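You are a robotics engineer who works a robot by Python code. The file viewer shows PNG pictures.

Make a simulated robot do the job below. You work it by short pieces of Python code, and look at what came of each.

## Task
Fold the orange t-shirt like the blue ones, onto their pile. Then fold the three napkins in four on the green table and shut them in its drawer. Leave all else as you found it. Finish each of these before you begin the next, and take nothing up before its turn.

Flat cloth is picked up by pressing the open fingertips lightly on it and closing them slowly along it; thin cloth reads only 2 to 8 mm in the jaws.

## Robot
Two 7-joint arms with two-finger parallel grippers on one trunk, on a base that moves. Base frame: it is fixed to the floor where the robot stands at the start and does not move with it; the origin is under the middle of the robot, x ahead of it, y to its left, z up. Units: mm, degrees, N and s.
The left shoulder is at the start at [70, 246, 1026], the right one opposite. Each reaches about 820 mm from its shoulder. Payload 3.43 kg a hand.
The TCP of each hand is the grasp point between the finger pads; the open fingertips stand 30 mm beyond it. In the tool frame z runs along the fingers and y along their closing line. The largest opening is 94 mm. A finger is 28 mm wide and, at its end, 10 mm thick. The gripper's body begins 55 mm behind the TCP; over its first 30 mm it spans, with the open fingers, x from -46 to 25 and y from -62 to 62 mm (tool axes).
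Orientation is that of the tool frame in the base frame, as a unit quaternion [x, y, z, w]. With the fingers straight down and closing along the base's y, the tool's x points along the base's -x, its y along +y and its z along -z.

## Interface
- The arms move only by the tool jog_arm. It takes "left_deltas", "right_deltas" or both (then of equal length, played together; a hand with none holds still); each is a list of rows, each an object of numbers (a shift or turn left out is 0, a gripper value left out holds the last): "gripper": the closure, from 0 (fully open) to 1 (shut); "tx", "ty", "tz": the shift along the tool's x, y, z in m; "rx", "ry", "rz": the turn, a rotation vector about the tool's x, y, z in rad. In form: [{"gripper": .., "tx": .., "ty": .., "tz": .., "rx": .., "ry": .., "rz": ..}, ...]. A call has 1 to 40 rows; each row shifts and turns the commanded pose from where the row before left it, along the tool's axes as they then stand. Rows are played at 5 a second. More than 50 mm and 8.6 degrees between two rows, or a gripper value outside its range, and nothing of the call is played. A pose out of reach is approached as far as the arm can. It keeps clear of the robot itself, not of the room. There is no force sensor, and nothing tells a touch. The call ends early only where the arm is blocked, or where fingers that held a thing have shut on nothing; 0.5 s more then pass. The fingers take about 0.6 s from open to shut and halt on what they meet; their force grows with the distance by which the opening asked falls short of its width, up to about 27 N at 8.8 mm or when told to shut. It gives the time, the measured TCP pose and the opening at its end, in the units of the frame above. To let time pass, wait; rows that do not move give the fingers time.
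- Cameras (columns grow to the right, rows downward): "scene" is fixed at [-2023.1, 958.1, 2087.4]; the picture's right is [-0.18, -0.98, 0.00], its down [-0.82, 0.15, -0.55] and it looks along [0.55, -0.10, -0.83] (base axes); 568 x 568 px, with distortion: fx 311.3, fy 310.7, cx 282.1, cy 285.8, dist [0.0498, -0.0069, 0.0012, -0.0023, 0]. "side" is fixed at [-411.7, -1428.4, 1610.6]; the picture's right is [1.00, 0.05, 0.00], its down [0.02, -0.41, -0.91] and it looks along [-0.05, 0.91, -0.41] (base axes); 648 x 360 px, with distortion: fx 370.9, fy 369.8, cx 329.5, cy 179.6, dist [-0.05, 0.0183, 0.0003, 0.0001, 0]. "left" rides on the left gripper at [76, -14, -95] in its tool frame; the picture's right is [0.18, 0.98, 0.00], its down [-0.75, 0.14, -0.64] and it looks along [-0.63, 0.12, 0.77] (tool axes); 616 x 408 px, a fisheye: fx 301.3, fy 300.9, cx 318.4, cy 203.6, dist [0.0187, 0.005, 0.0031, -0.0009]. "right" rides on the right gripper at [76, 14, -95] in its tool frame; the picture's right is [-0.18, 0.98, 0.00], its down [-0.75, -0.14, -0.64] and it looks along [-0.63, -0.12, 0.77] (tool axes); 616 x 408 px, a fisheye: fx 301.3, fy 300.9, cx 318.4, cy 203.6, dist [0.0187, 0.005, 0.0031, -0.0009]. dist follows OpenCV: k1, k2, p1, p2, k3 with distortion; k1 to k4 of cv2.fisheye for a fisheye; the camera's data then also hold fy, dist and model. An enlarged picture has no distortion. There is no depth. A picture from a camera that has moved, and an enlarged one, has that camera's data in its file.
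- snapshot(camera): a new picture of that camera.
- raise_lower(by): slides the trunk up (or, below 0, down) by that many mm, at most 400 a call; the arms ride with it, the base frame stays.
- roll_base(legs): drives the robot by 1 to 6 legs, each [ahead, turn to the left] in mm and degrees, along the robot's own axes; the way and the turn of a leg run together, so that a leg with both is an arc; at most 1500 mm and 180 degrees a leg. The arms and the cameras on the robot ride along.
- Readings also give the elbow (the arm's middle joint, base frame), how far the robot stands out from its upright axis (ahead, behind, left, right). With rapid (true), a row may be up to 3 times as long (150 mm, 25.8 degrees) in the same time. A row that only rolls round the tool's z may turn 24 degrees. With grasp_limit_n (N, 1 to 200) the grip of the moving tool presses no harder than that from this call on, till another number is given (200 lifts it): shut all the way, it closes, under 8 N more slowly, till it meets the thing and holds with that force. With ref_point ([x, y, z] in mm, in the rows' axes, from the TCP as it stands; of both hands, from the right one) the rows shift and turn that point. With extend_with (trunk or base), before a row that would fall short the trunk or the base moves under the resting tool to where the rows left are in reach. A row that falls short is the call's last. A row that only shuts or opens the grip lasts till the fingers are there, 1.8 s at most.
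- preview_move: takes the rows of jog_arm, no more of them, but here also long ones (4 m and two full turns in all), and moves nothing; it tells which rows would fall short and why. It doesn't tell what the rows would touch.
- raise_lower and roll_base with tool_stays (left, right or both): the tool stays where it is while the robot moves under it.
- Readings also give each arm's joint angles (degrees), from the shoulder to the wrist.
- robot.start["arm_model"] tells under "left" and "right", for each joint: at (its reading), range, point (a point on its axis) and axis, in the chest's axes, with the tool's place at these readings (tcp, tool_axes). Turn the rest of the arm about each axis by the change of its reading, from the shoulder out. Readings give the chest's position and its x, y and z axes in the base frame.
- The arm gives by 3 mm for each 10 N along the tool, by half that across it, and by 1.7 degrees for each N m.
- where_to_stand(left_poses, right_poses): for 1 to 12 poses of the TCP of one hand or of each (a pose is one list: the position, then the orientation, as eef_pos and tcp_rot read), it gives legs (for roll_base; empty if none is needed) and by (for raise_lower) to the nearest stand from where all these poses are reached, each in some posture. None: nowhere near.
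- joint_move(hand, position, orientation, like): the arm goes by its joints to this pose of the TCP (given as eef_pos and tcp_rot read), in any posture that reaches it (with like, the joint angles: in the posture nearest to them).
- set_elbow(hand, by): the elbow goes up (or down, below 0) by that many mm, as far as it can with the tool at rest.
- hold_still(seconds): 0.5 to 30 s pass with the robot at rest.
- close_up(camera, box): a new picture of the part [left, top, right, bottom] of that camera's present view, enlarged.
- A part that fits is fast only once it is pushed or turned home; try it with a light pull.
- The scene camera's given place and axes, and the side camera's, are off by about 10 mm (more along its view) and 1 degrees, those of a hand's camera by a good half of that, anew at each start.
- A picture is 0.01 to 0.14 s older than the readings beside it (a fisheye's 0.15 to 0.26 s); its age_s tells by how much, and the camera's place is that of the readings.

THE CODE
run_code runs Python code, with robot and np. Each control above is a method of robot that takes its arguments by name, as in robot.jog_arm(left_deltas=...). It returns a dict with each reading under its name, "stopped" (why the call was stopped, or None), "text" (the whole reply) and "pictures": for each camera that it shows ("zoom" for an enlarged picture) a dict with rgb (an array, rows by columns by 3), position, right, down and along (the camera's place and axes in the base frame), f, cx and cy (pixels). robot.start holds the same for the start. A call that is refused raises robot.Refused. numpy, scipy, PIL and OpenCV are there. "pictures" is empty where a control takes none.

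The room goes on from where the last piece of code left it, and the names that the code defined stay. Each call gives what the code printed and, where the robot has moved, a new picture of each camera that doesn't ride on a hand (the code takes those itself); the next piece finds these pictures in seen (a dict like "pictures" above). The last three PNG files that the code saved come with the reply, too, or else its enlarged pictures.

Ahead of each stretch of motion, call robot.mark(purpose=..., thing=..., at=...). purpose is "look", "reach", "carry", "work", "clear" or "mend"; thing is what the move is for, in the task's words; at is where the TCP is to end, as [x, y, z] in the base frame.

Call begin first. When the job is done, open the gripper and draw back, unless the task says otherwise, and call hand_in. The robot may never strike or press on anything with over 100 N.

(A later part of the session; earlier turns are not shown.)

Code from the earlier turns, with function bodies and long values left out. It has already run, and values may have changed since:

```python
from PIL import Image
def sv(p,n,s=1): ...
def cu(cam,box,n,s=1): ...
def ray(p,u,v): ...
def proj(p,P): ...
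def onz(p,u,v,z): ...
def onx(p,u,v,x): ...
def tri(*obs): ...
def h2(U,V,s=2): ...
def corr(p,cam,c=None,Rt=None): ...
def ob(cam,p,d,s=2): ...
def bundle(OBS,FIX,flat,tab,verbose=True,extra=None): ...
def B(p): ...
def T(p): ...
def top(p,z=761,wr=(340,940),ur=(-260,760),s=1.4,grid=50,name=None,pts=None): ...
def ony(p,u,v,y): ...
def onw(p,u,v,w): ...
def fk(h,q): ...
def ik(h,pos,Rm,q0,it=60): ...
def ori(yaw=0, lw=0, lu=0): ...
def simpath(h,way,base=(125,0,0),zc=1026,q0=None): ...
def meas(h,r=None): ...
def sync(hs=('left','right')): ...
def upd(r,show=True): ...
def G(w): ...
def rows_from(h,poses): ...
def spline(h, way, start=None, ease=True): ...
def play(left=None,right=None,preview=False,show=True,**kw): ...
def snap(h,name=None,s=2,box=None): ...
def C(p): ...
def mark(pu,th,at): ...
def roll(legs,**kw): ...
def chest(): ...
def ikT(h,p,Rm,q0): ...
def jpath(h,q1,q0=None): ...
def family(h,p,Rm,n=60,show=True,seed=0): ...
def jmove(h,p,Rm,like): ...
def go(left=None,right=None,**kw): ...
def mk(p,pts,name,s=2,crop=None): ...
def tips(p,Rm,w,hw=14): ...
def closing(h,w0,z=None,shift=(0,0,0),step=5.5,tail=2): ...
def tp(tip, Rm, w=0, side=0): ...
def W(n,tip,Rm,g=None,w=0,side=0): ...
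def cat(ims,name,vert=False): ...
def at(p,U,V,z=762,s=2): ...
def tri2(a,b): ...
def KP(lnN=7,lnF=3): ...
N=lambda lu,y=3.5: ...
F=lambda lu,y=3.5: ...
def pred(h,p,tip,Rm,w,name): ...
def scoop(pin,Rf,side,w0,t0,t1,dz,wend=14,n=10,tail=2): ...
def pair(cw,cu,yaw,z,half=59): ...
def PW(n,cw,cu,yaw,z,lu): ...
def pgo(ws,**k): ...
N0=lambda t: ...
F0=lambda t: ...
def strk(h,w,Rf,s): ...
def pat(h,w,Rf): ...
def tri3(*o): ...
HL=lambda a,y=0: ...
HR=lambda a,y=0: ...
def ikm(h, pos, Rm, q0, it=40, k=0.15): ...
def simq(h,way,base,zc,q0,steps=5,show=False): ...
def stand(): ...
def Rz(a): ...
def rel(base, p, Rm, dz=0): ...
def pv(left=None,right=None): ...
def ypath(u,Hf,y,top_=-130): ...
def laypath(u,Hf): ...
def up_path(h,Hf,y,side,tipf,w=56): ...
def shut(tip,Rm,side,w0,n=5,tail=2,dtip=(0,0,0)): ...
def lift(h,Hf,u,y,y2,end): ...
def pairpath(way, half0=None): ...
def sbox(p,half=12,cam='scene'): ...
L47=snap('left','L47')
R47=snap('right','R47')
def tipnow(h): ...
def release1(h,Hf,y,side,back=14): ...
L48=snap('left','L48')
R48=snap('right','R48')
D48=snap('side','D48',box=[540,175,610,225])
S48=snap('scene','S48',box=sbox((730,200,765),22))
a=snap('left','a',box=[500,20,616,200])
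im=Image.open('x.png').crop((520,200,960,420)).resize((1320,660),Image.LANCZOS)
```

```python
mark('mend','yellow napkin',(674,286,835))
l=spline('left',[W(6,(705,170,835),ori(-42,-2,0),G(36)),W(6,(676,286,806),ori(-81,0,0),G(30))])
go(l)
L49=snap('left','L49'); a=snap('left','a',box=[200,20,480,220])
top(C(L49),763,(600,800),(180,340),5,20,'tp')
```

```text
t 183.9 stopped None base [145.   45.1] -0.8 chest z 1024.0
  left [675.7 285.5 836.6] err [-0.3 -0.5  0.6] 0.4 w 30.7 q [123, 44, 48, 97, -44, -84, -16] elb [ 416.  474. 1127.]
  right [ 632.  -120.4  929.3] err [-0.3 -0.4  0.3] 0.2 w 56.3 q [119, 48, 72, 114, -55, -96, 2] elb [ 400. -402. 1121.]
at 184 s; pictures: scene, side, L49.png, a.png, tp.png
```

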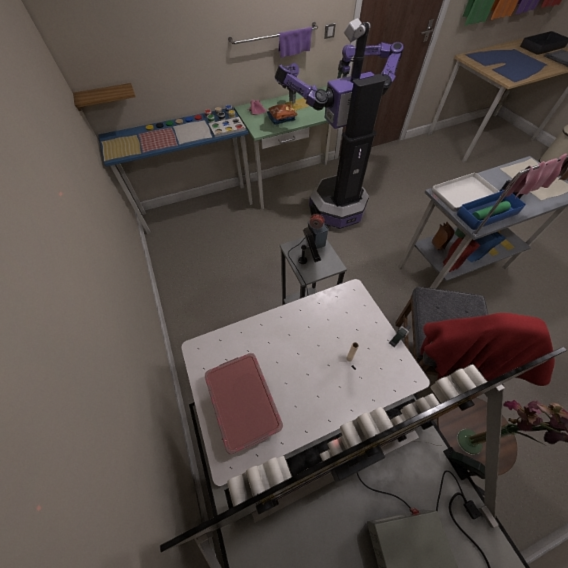

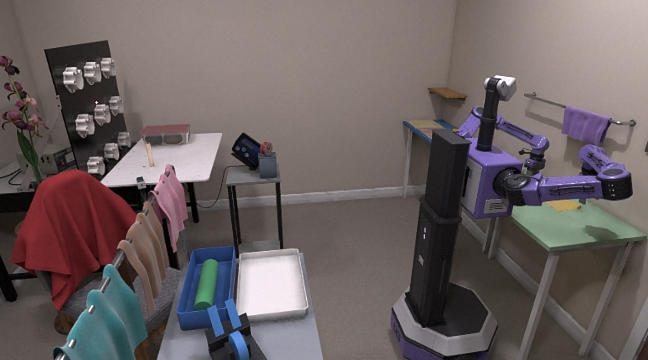

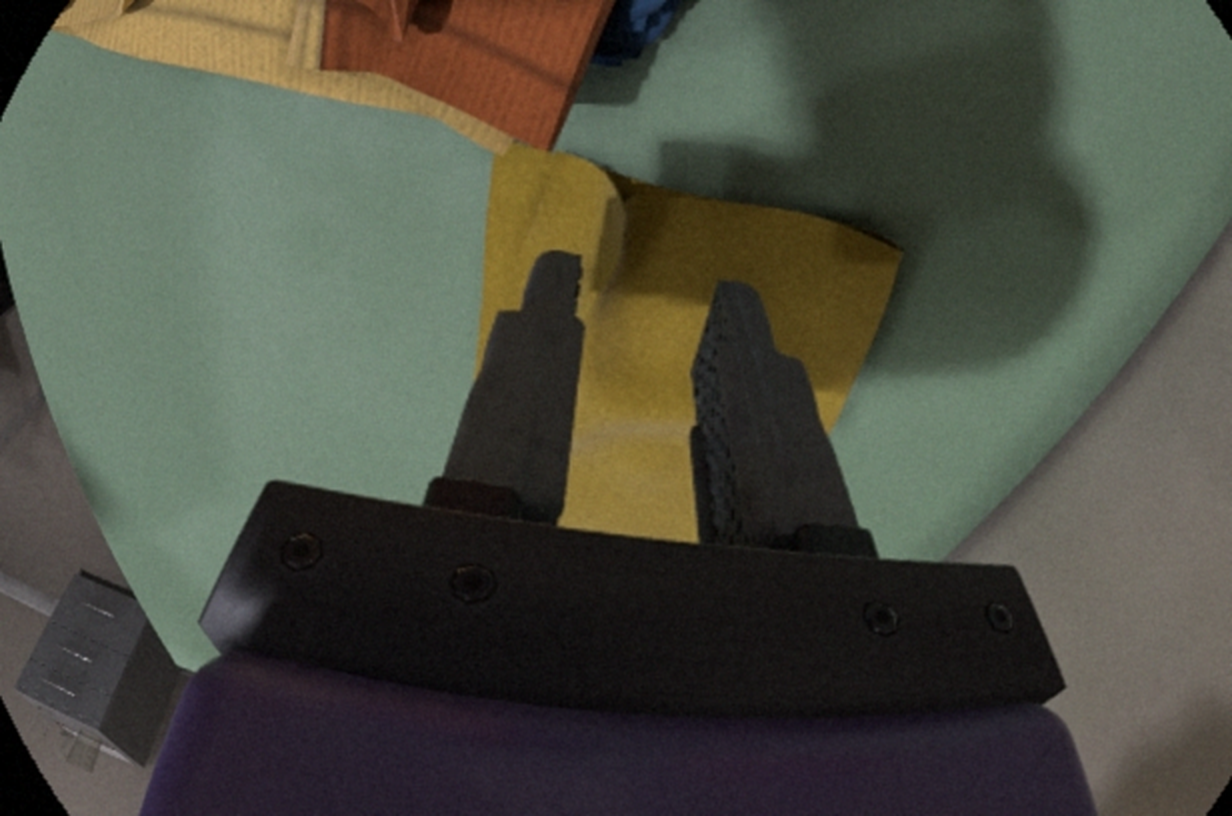

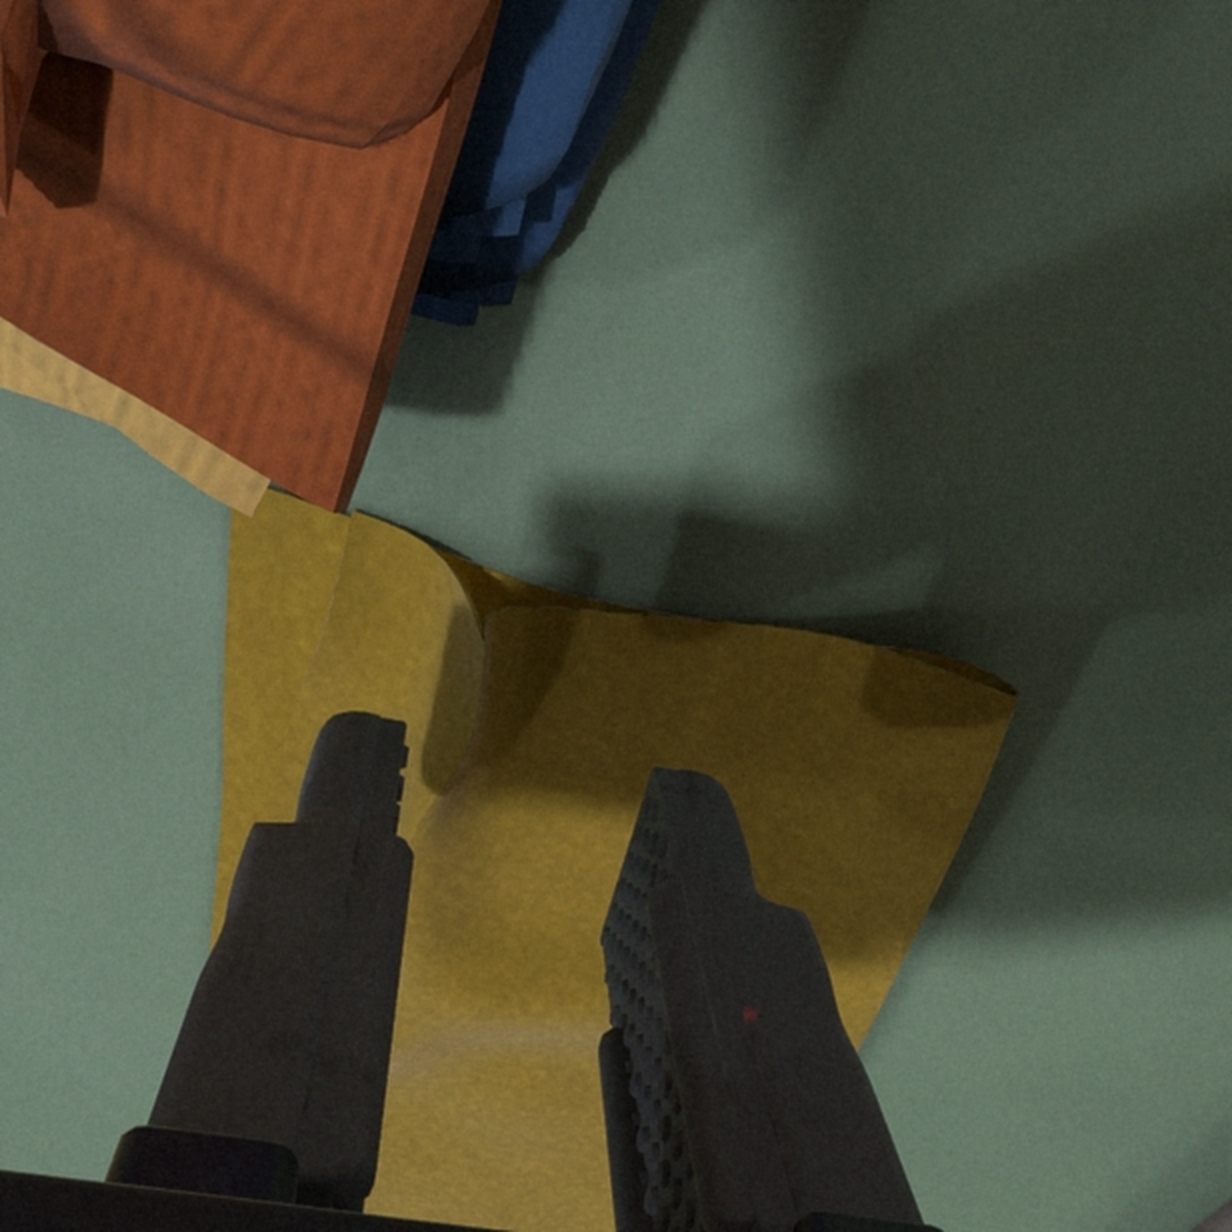

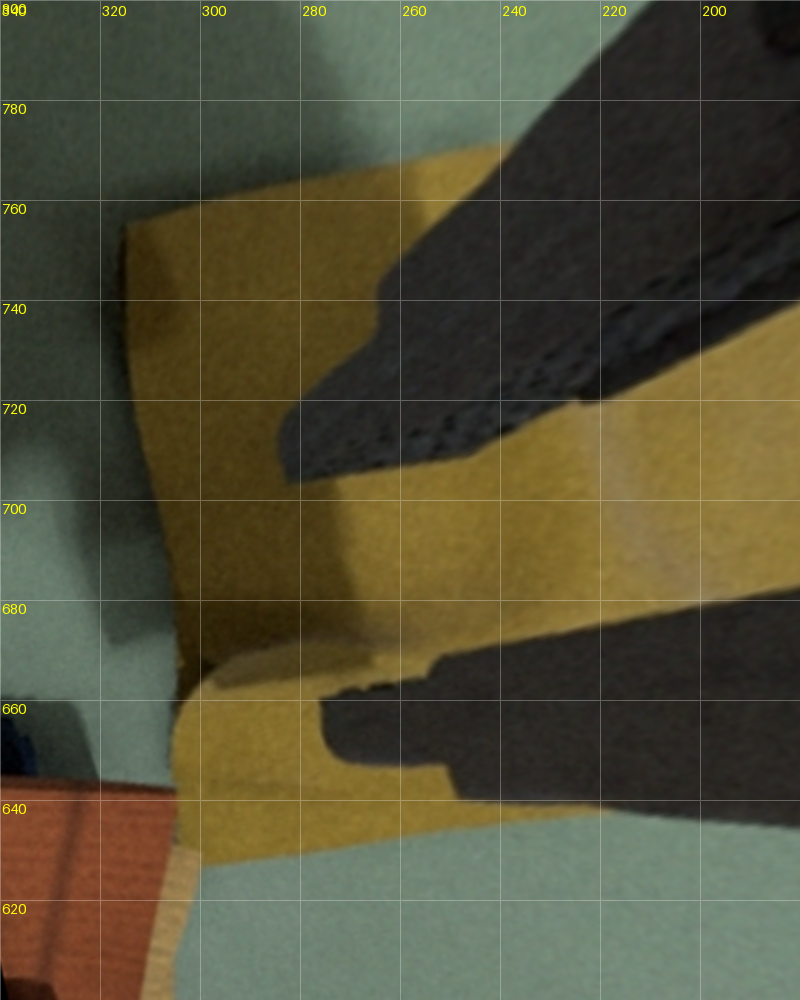

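```python
Rm=ori(-81,0,0); d=Rz(9)@np.array([1.,0,0]); c0=np.array([668.5,285,761.9])
mark('mend','yellow napkin',(670,285,792))
l=spline('left',[W(3,c0+[0,0,12],Rm,G(23)),W(2,c0,Rm,G(23))])
for i in range(1,9):
    s=i/8; l.append((tp(c0+d*3*s,Rm),Rm,G(23+38*s)))
l+=[(l[-1][0]+[0,0,.2],Rm,l[-1][2])]
l+=spline('left',[W(4,c0+d*3+[0,0,42],Rm)],start=l[-1])
go(l)
L50=snap('left','L50'); a=snap('left','a',box=[200,20,480,220])
top(C(L50),763,(600,800),(180,340),5,20,'tp')
```

```text
t 188.1 stopped None base [145.   45.1] -0.8 chest z 1024.8
  left [672.2 285.  834.6] err [ 0.7 -0.4  0.7] 0.2 w 61.1 q [123, 44, 48, 98, -45, -84, -15] elb [ 416.  475. 1128.]
  right [ 631.9 -120.   929.3] err [-0.3 -0.   0.3] 0.2 w 56.3 q [119, 48, 72, 114, -55, -96, 2] elb [ 400. -402. 1122.]
at 188 s; pictures: scene, side, L50.png, a.png, tp.png
```

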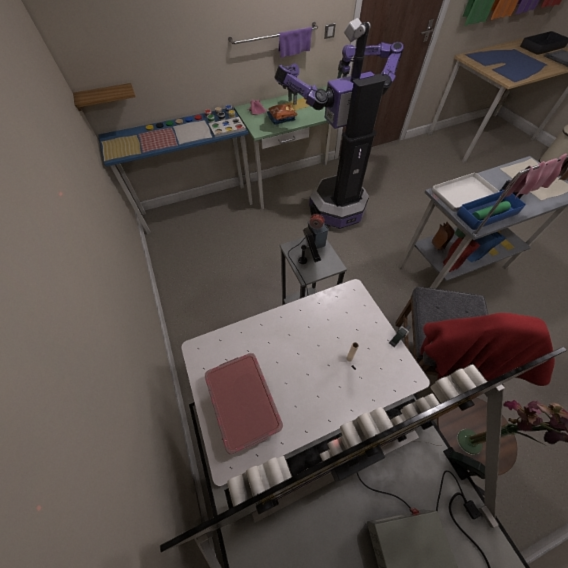

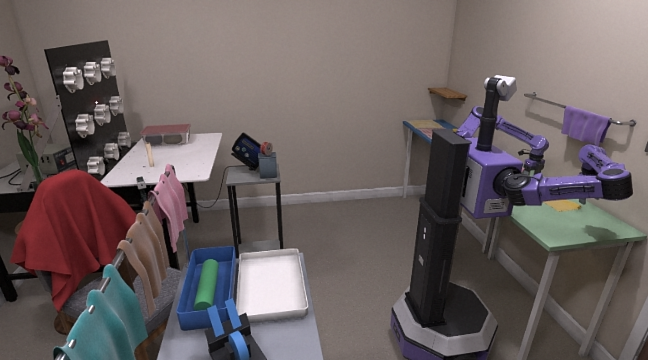

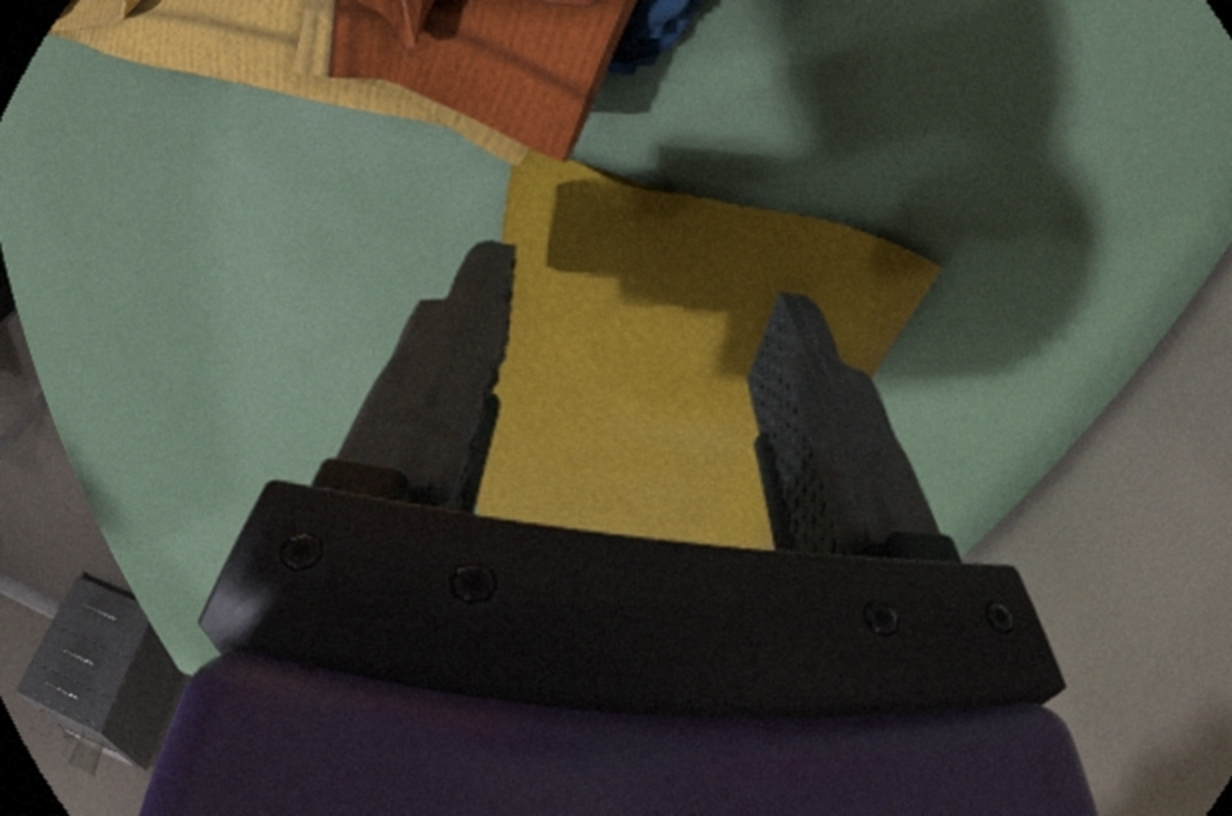

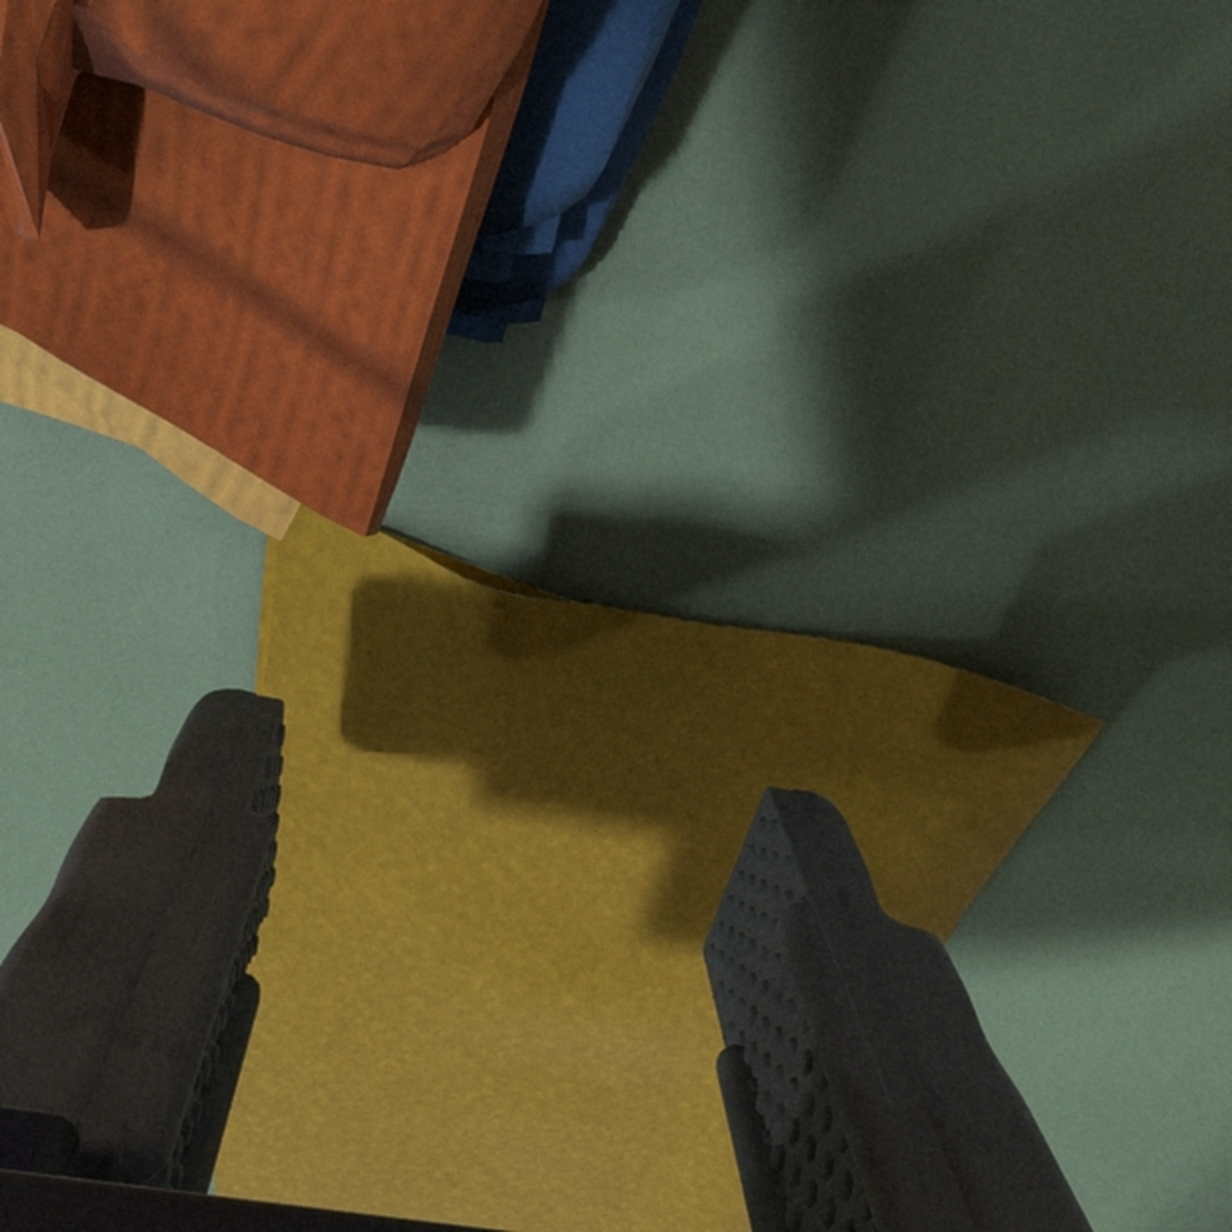

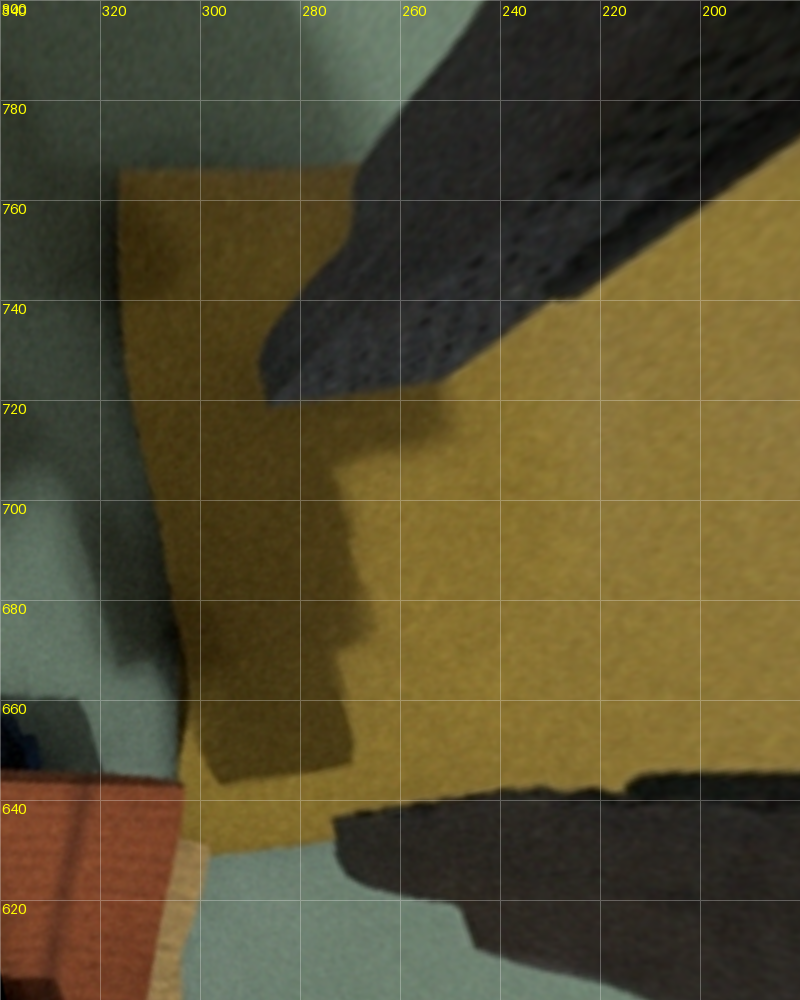

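```python
YAW=6.5; du=Rz(YAW)@np.array([0,1.,0]); E0=np.array([725.,40.,761.]); E1=np.array([692.,310.,761.])
Rf=lambda t,y=None:Rz(YAW if y is None else y)@ori(0,0,-t)
pin=E0+du*29
print([np.round(t[0],1) for t in tips(tp(pin,Rf(4),38,1),Rf(4),38)])
mark('reach','yellow napkin',pin+[0,-15,30])
l=spline('left',[W(6,(705,160,830),ori(-35),G(45)),W(6,pin+[0,0,25],Rf(4),G(38),38,1),W(3,pin,Rf(4),G(38),38,1)])
play(l,preview=True); go(l)
L51=snap('left','L51'); a=snap('left','a',box=[200,40,460,240])
```

```text
[array([707.8,  67.2, 761. ]), array([712.1,  29.6, 758.3])]
left_deltas 15 rows, max 26.1 7.7
every row is in reach
t 191.5 stopped None base [145.   45.1] -0.8 chest z 1024.6
  left [724.1  47.6 791.6] err [ 0.  -0.3  2. ] 0.4 w 38.1 q [113, -8, 38, 60, -18, -77, 72] elb [ 487.  230. 1114.]
  right [ 631.7 -120.2  929.5] err [-0.5 -0.2  0.5] 0.2 w 56.3 q [119, 48, 72, 114, -55, -96, 2] elb [ 400. -402. 1122.]
at 191 s; pictures: scene, side, L51.png, a.png
```

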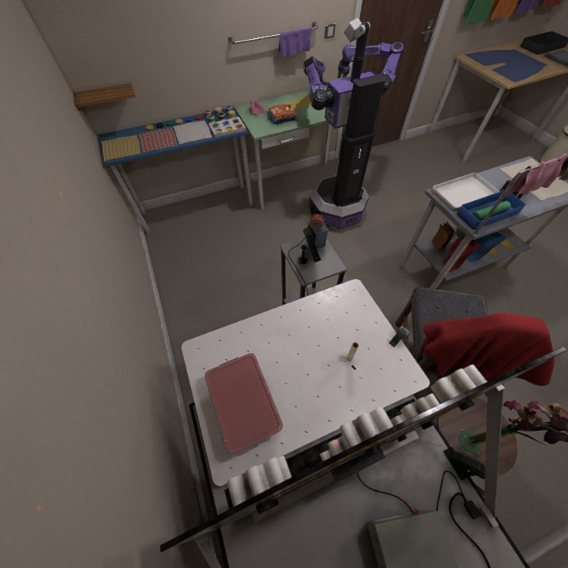

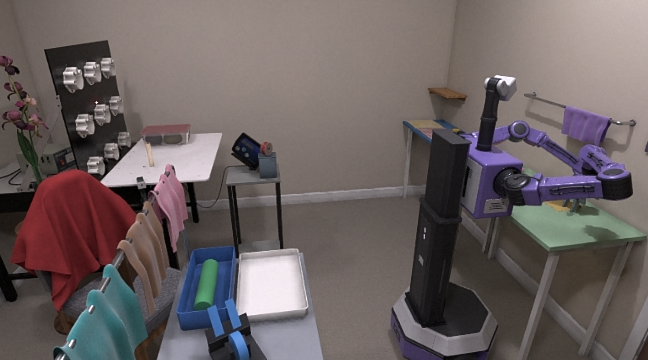

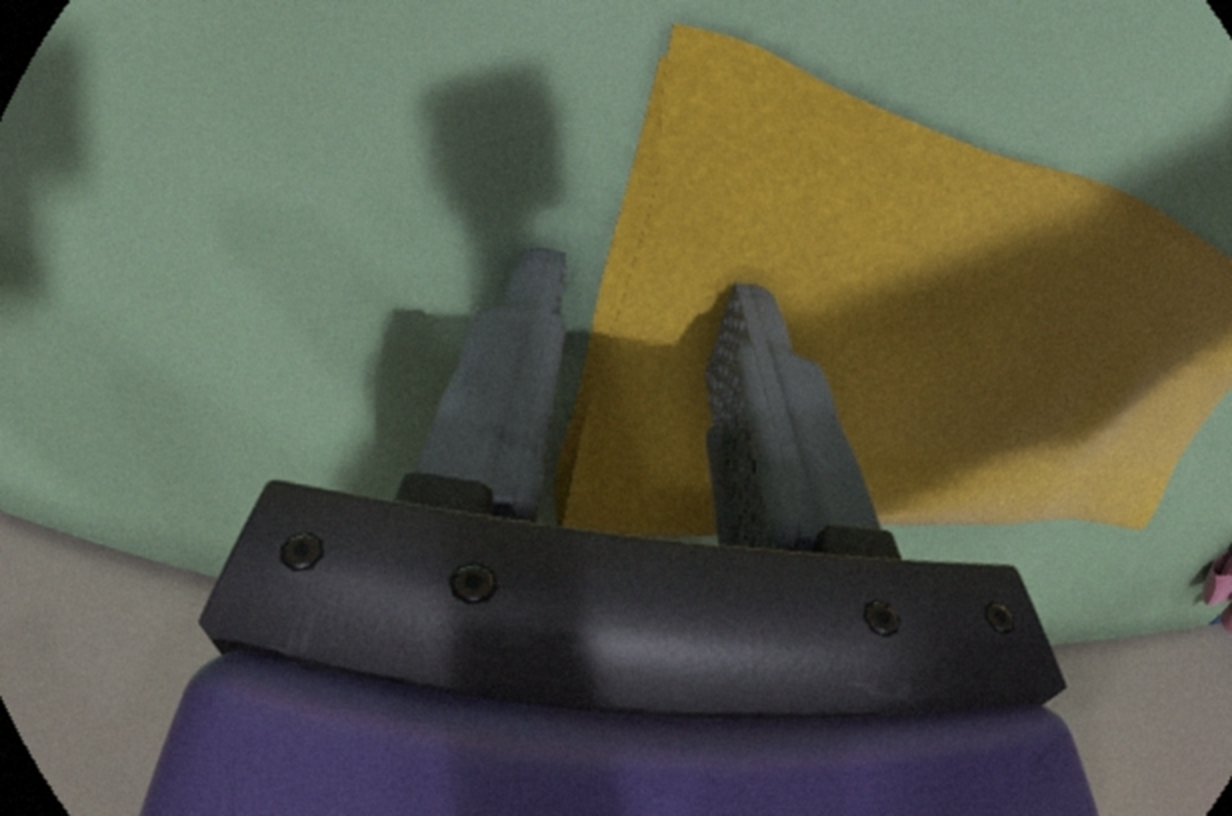

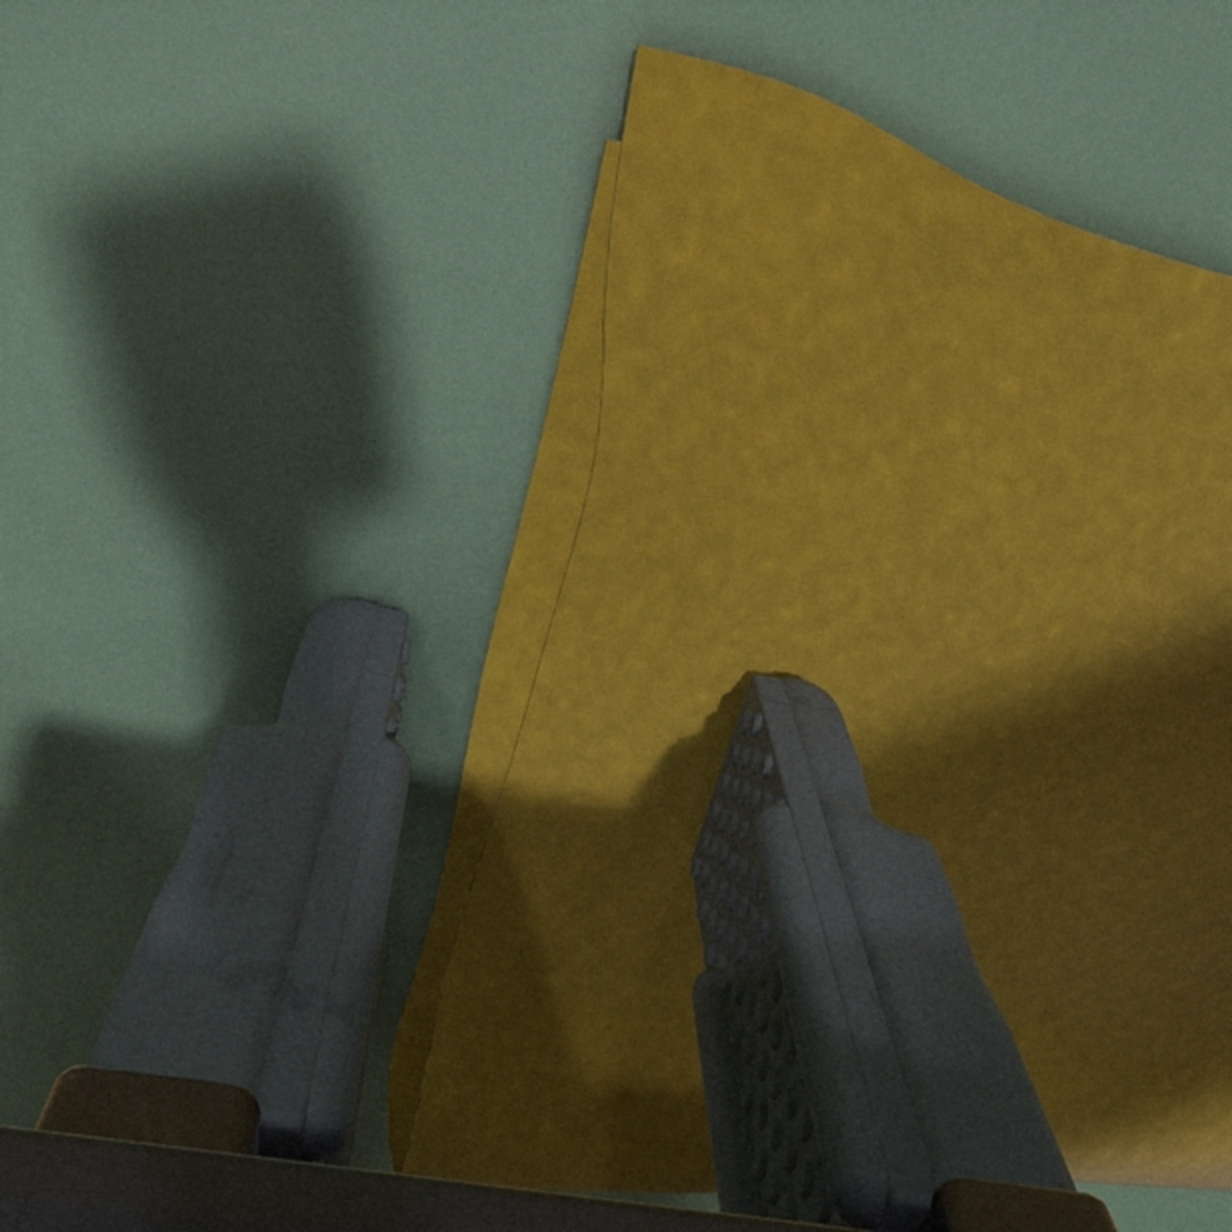

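```python
mark('work','yellow napkin',pin+[0,10,65])
l=scoop(pin,Rf,1,38,4,9,2.7,n=8,tail=2)
l+=spline('left',[W(4,pin+du*8+[0,0,40],Rf(3))],start=l[-1])
go(l)
L52=snap('left','L52'); a=snap('left','a',box=[200,40,460,240]); D52=snap('side','D52',box=[540,175,610,225])
```

```text
t 200.2 stopped None base [145.   45.1] -0.8 chest z 1024.4
  left [721.2  74.4 831.2] err [ 0.2 -0.8  0.2] 0.1 w 0.0 q [120, -2, 38, 67, -16, -78, 71] elb [ 478.  257. 1148.]
  right [ 631.9 -120.2  929.4] err [-0.3 -0.2  0.4] 0.2 w 56.3 q [119, 48, 72, 114, -55, -96, 2] elb [ 400. -402. 1122.]
at 200 s; pictures: scene, side, L52.png, a.png, D52.png
```

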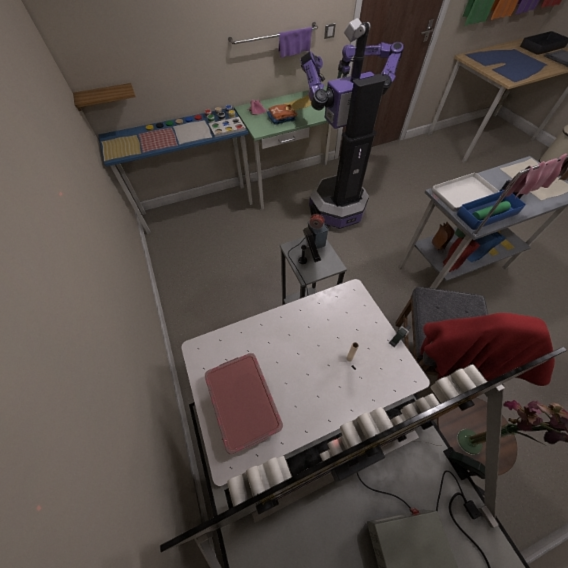

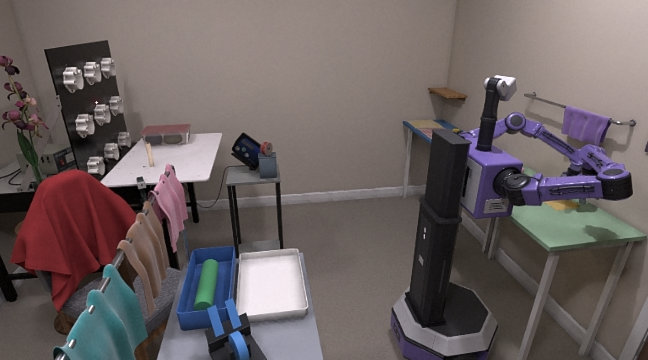

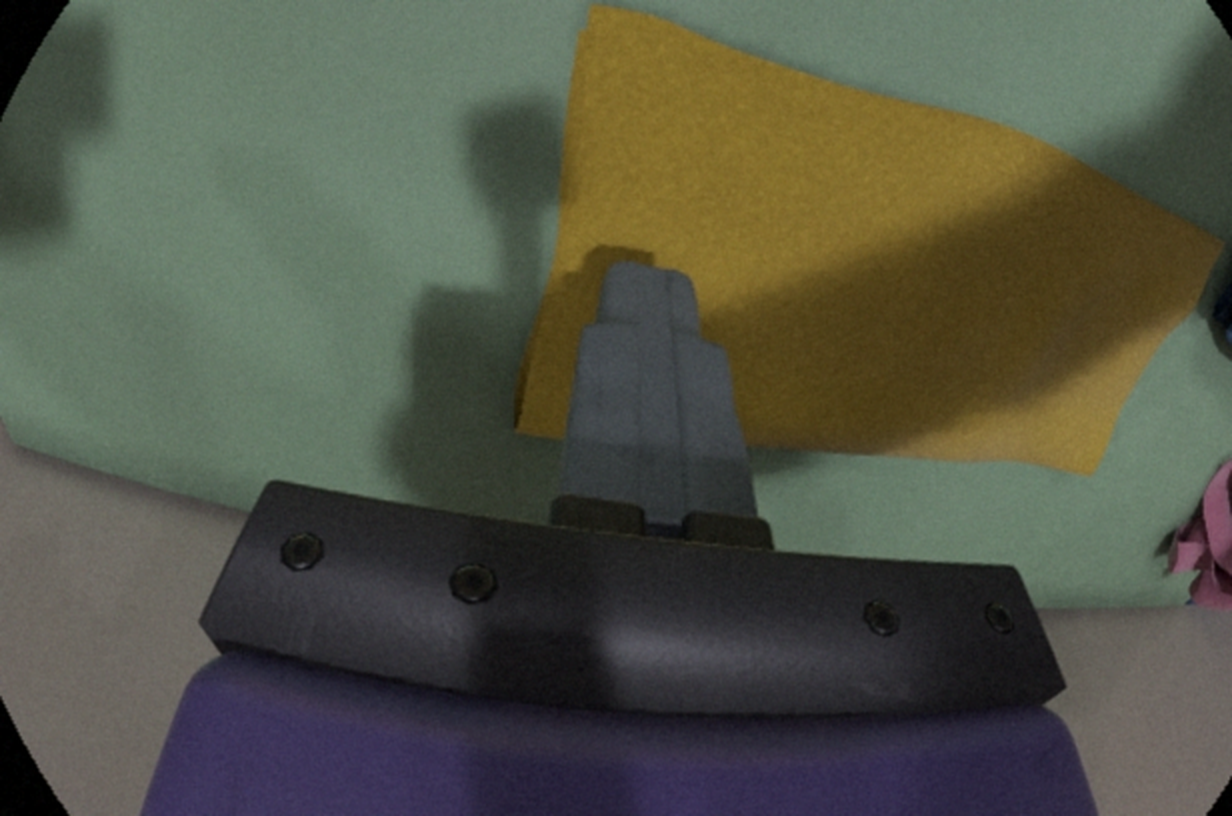

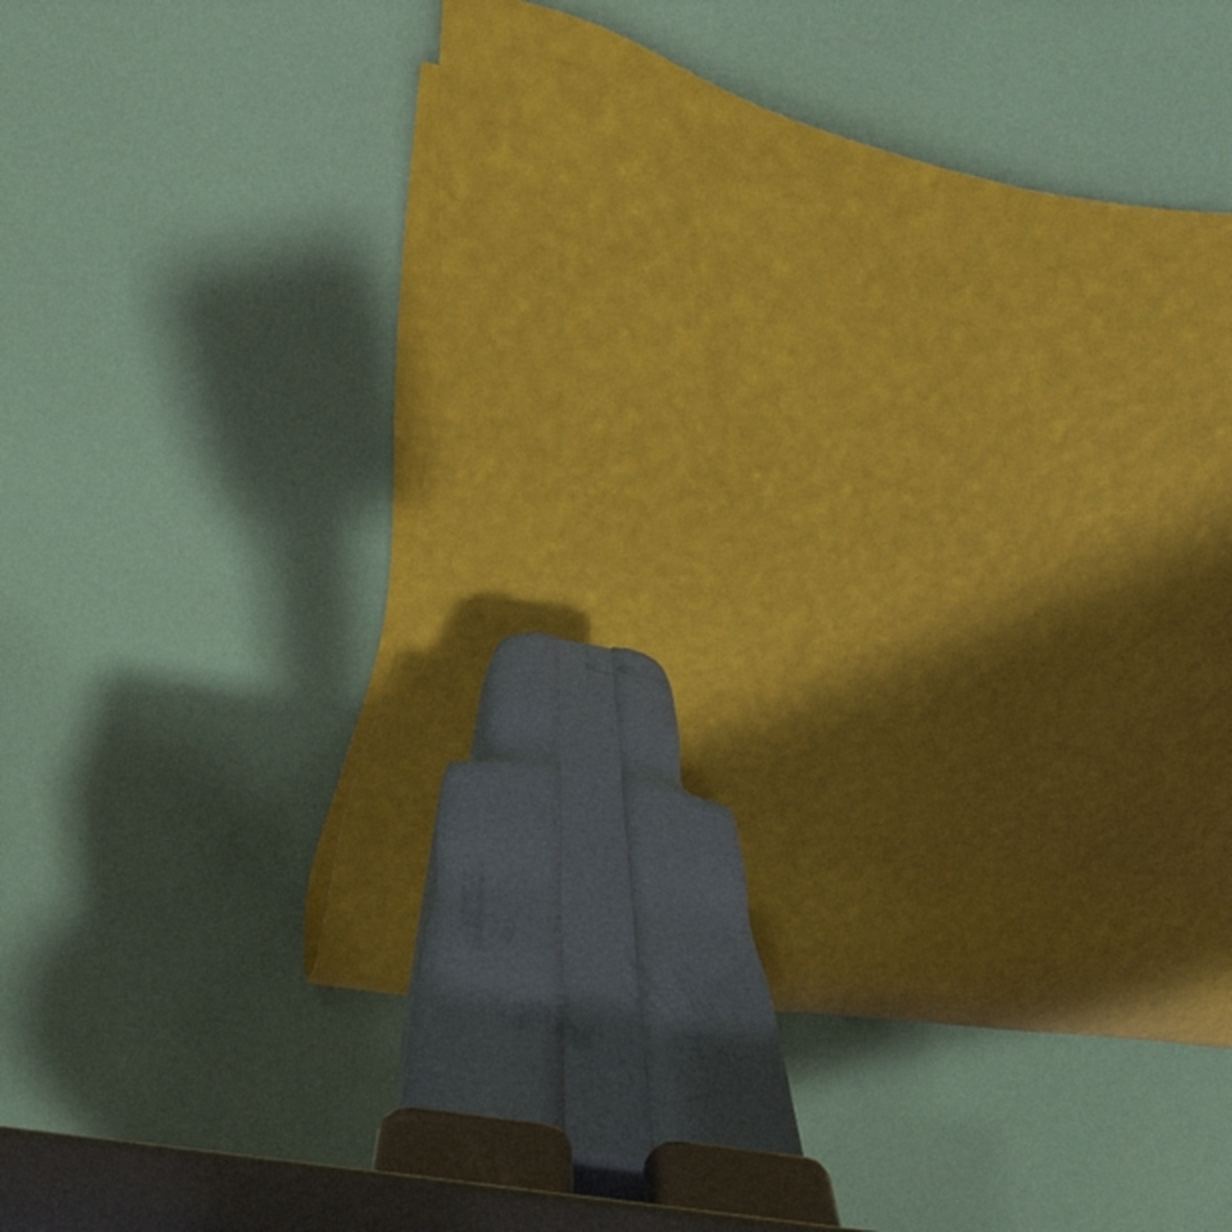

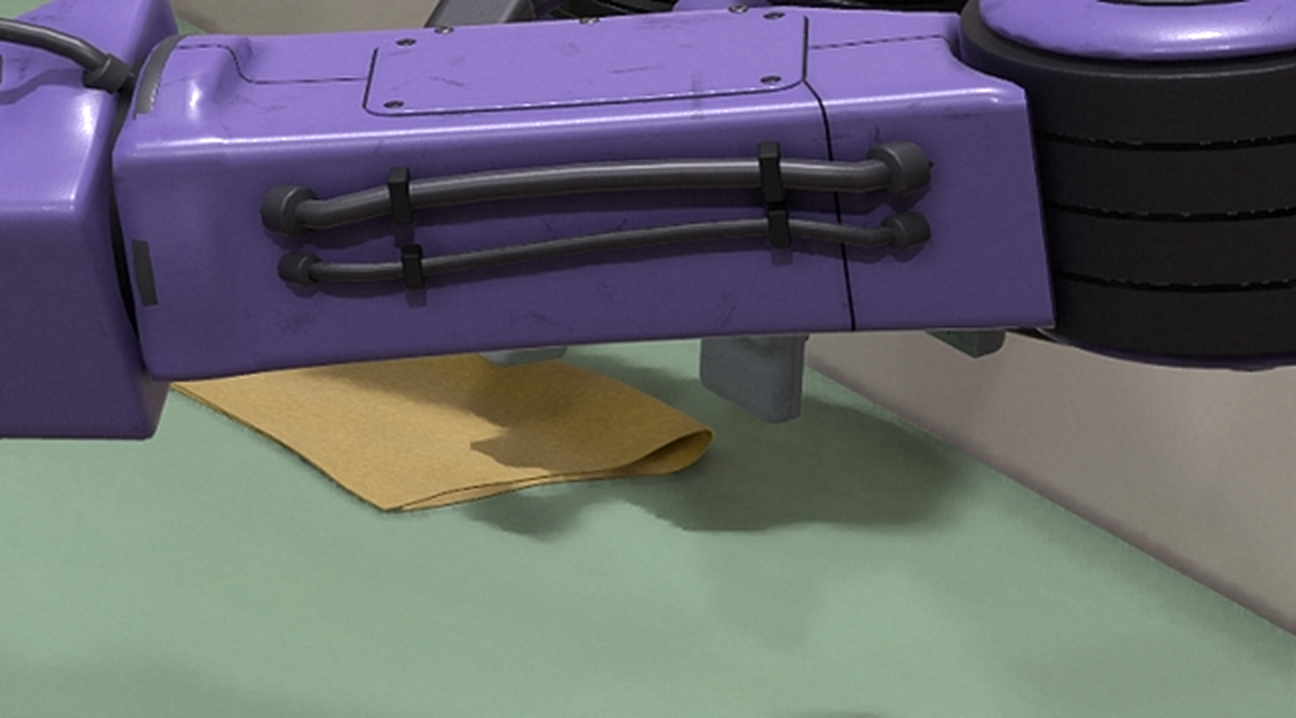

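```python
print(at(L52,590,5,763),at(L52,580,32,761),at(L52,557,230,762),at(L52,517,430,775),at(L52,1220,240,762),at(L52,1093,474,778),at(L52,1160,350,762))
print(at(D52,388,511,762),tri2((D52,712,433),(L52,517,432)))
top(C(L52),762,(600,820),(20,360),3.5,20,'tp')
S52=snap('scene','S52',box=sbox((700,300,765),22))
```

```text
[658.1  44.8 763. ] [665.7  44.3 761. ] [722.   52.9 762. ] [790.   55.5 775. ] [628.3 305.3 762. ] [750.8 314.7 778. ] [685.5 316.3 762. ]
[655.3  40.6 762. ] (array([792.7,  55.9, 772.7]), [0.4, 0.4])
at 200 s; pictures: tp.png, S52.png
```

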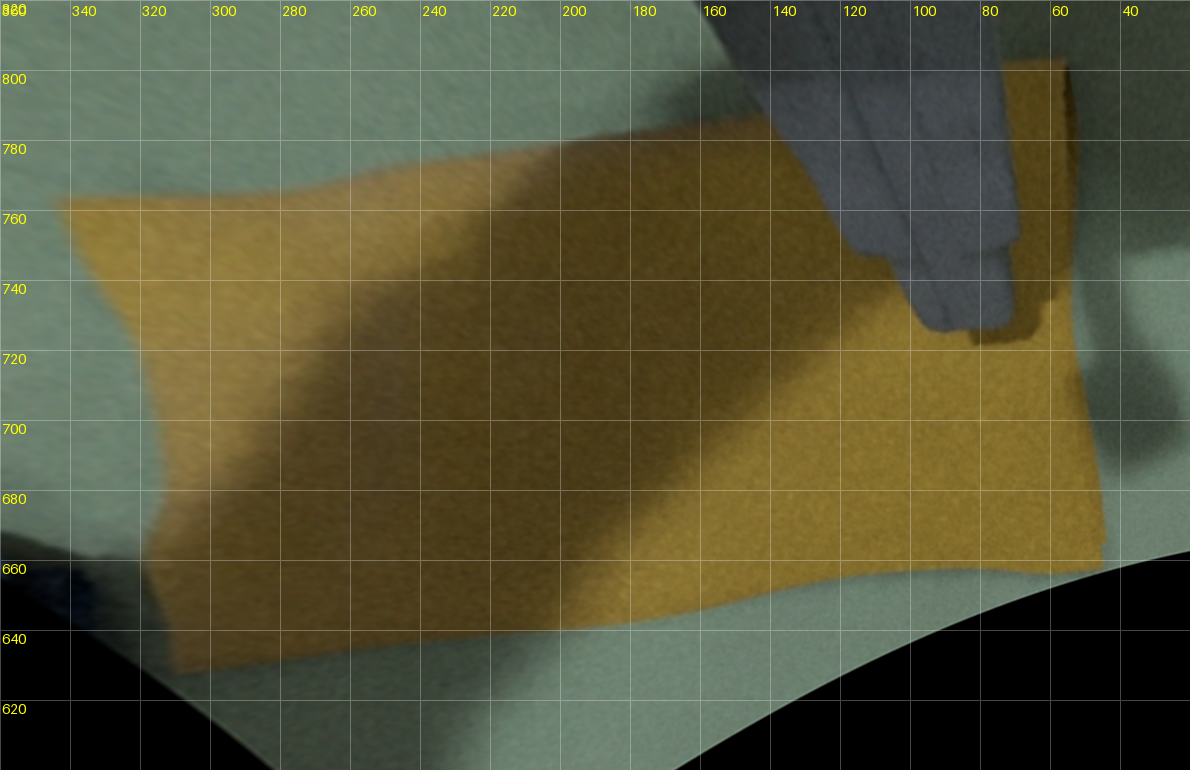

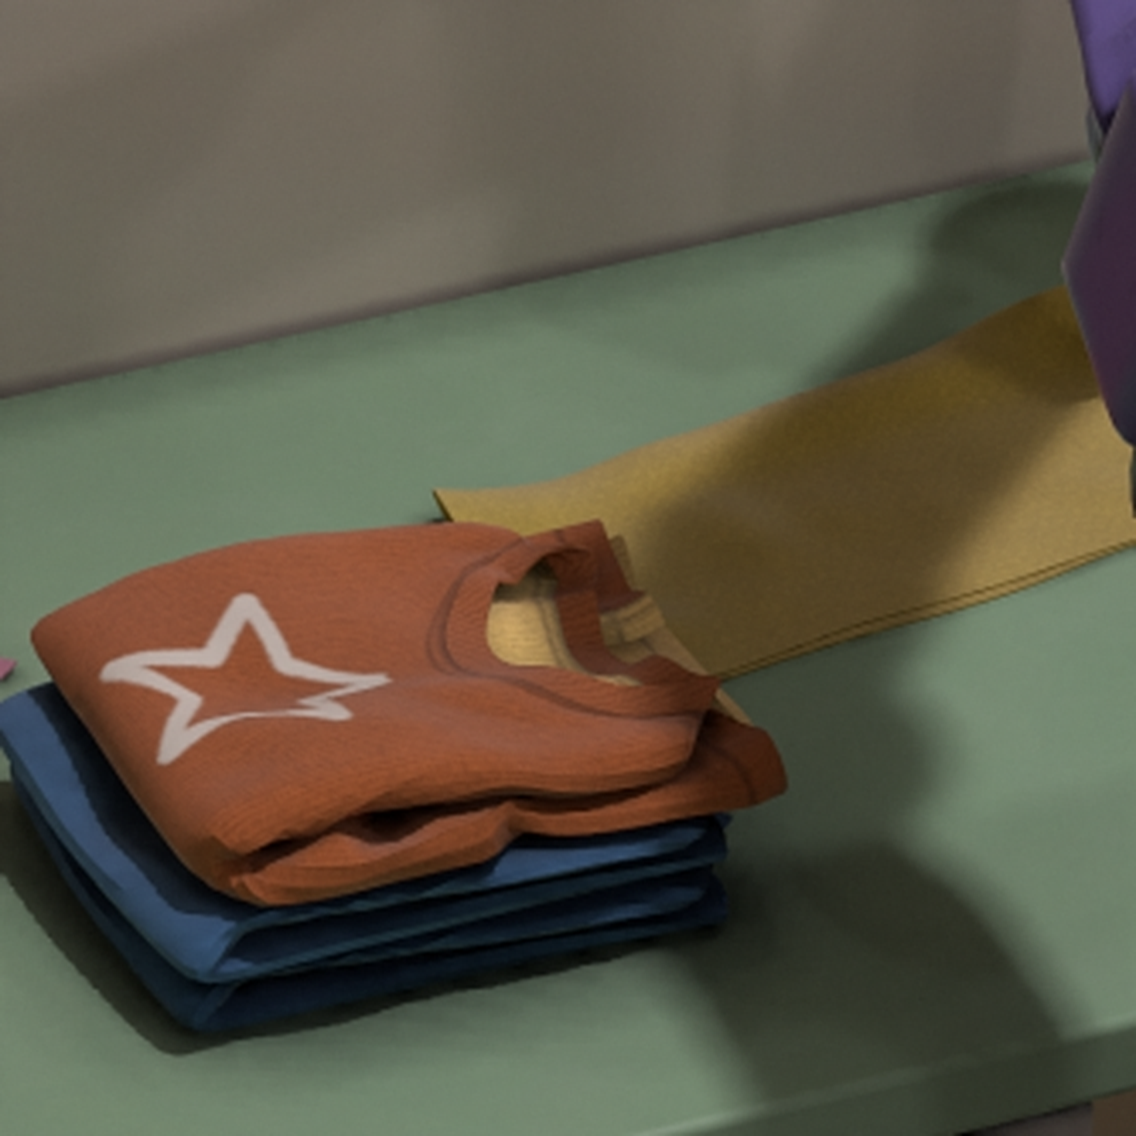

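```python
E0=np.array([722.,52.5,759.]); pin=E0+du*36
def scoop2(pin,Rf,side,w0,dz,wend=13,step=5.5,tmax=25):
    n=int(np.ceil((w0-wend)/step)); out=[]
    for w in np.linspace(w0,wend,n+1)[1:]:
        t=min(tmax,np.degrees(np.arcsin(dz/w))); out.append((tp(pin,Rf(t),w,side),Rf(t),G(w)))
    out.append((tp(pin,Rf(t),6,side),Rf(t),1.0))
    return out+[out[-1]]
mark('mend','yellow napkin',pin+[0,-5,30])
l=spline('left',[W(3,pin+[0,0,18],Rf(1.4),G(44),44,1),W(3,pin,Rf(1.4),G(44),44,1)])
go(l); a=snap('left','a',box=[200,40,460,240])
go(scoop2(pin,Rf,1,44,1.1)); b=snap('left','b',box=[200,40,460,240]); D53=snap('side','D53',box=[550,190,590,220])
```

```text
t 201.9 stopped None base [145.   45.1] -0.8 chest z 1023.4
  left [720.6  65.5 790.6] err [ 0.1 -0.2  2.1] 0.4 w 44.2 q [115, -3, 38, 66, -20, -72, 70] elb [ 487.  253. 1125.]
  right [ 631.7 -120.4  929.5] err [-0.6 -0.4  0.5] 0.2 w 56.3 q [119, 48, 72, 114, -55, -96, 2] elb [ 400. -402. 1121.]
t 203.8 stopped None base [145.   45.1] -0.9 chest z 1023.4
  left [719.   81.8 791.2] err [ 0.4 -0.9  2.6] 0.4 w 3.5 q [116, -3, 36, 67, -20, -74, 71] elb [ 485.  254. 1130.]
  right [ 631.1 -120.3  929.6] err [-1.2 -0.3  0.6] 0.2 w 56.3 q [120, 48, 72, 114, -55, -96, 2] elb [ 399. -402. 1121.]
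at 204 s; pictures: scene, side, a.png, b.png, D53.png
```

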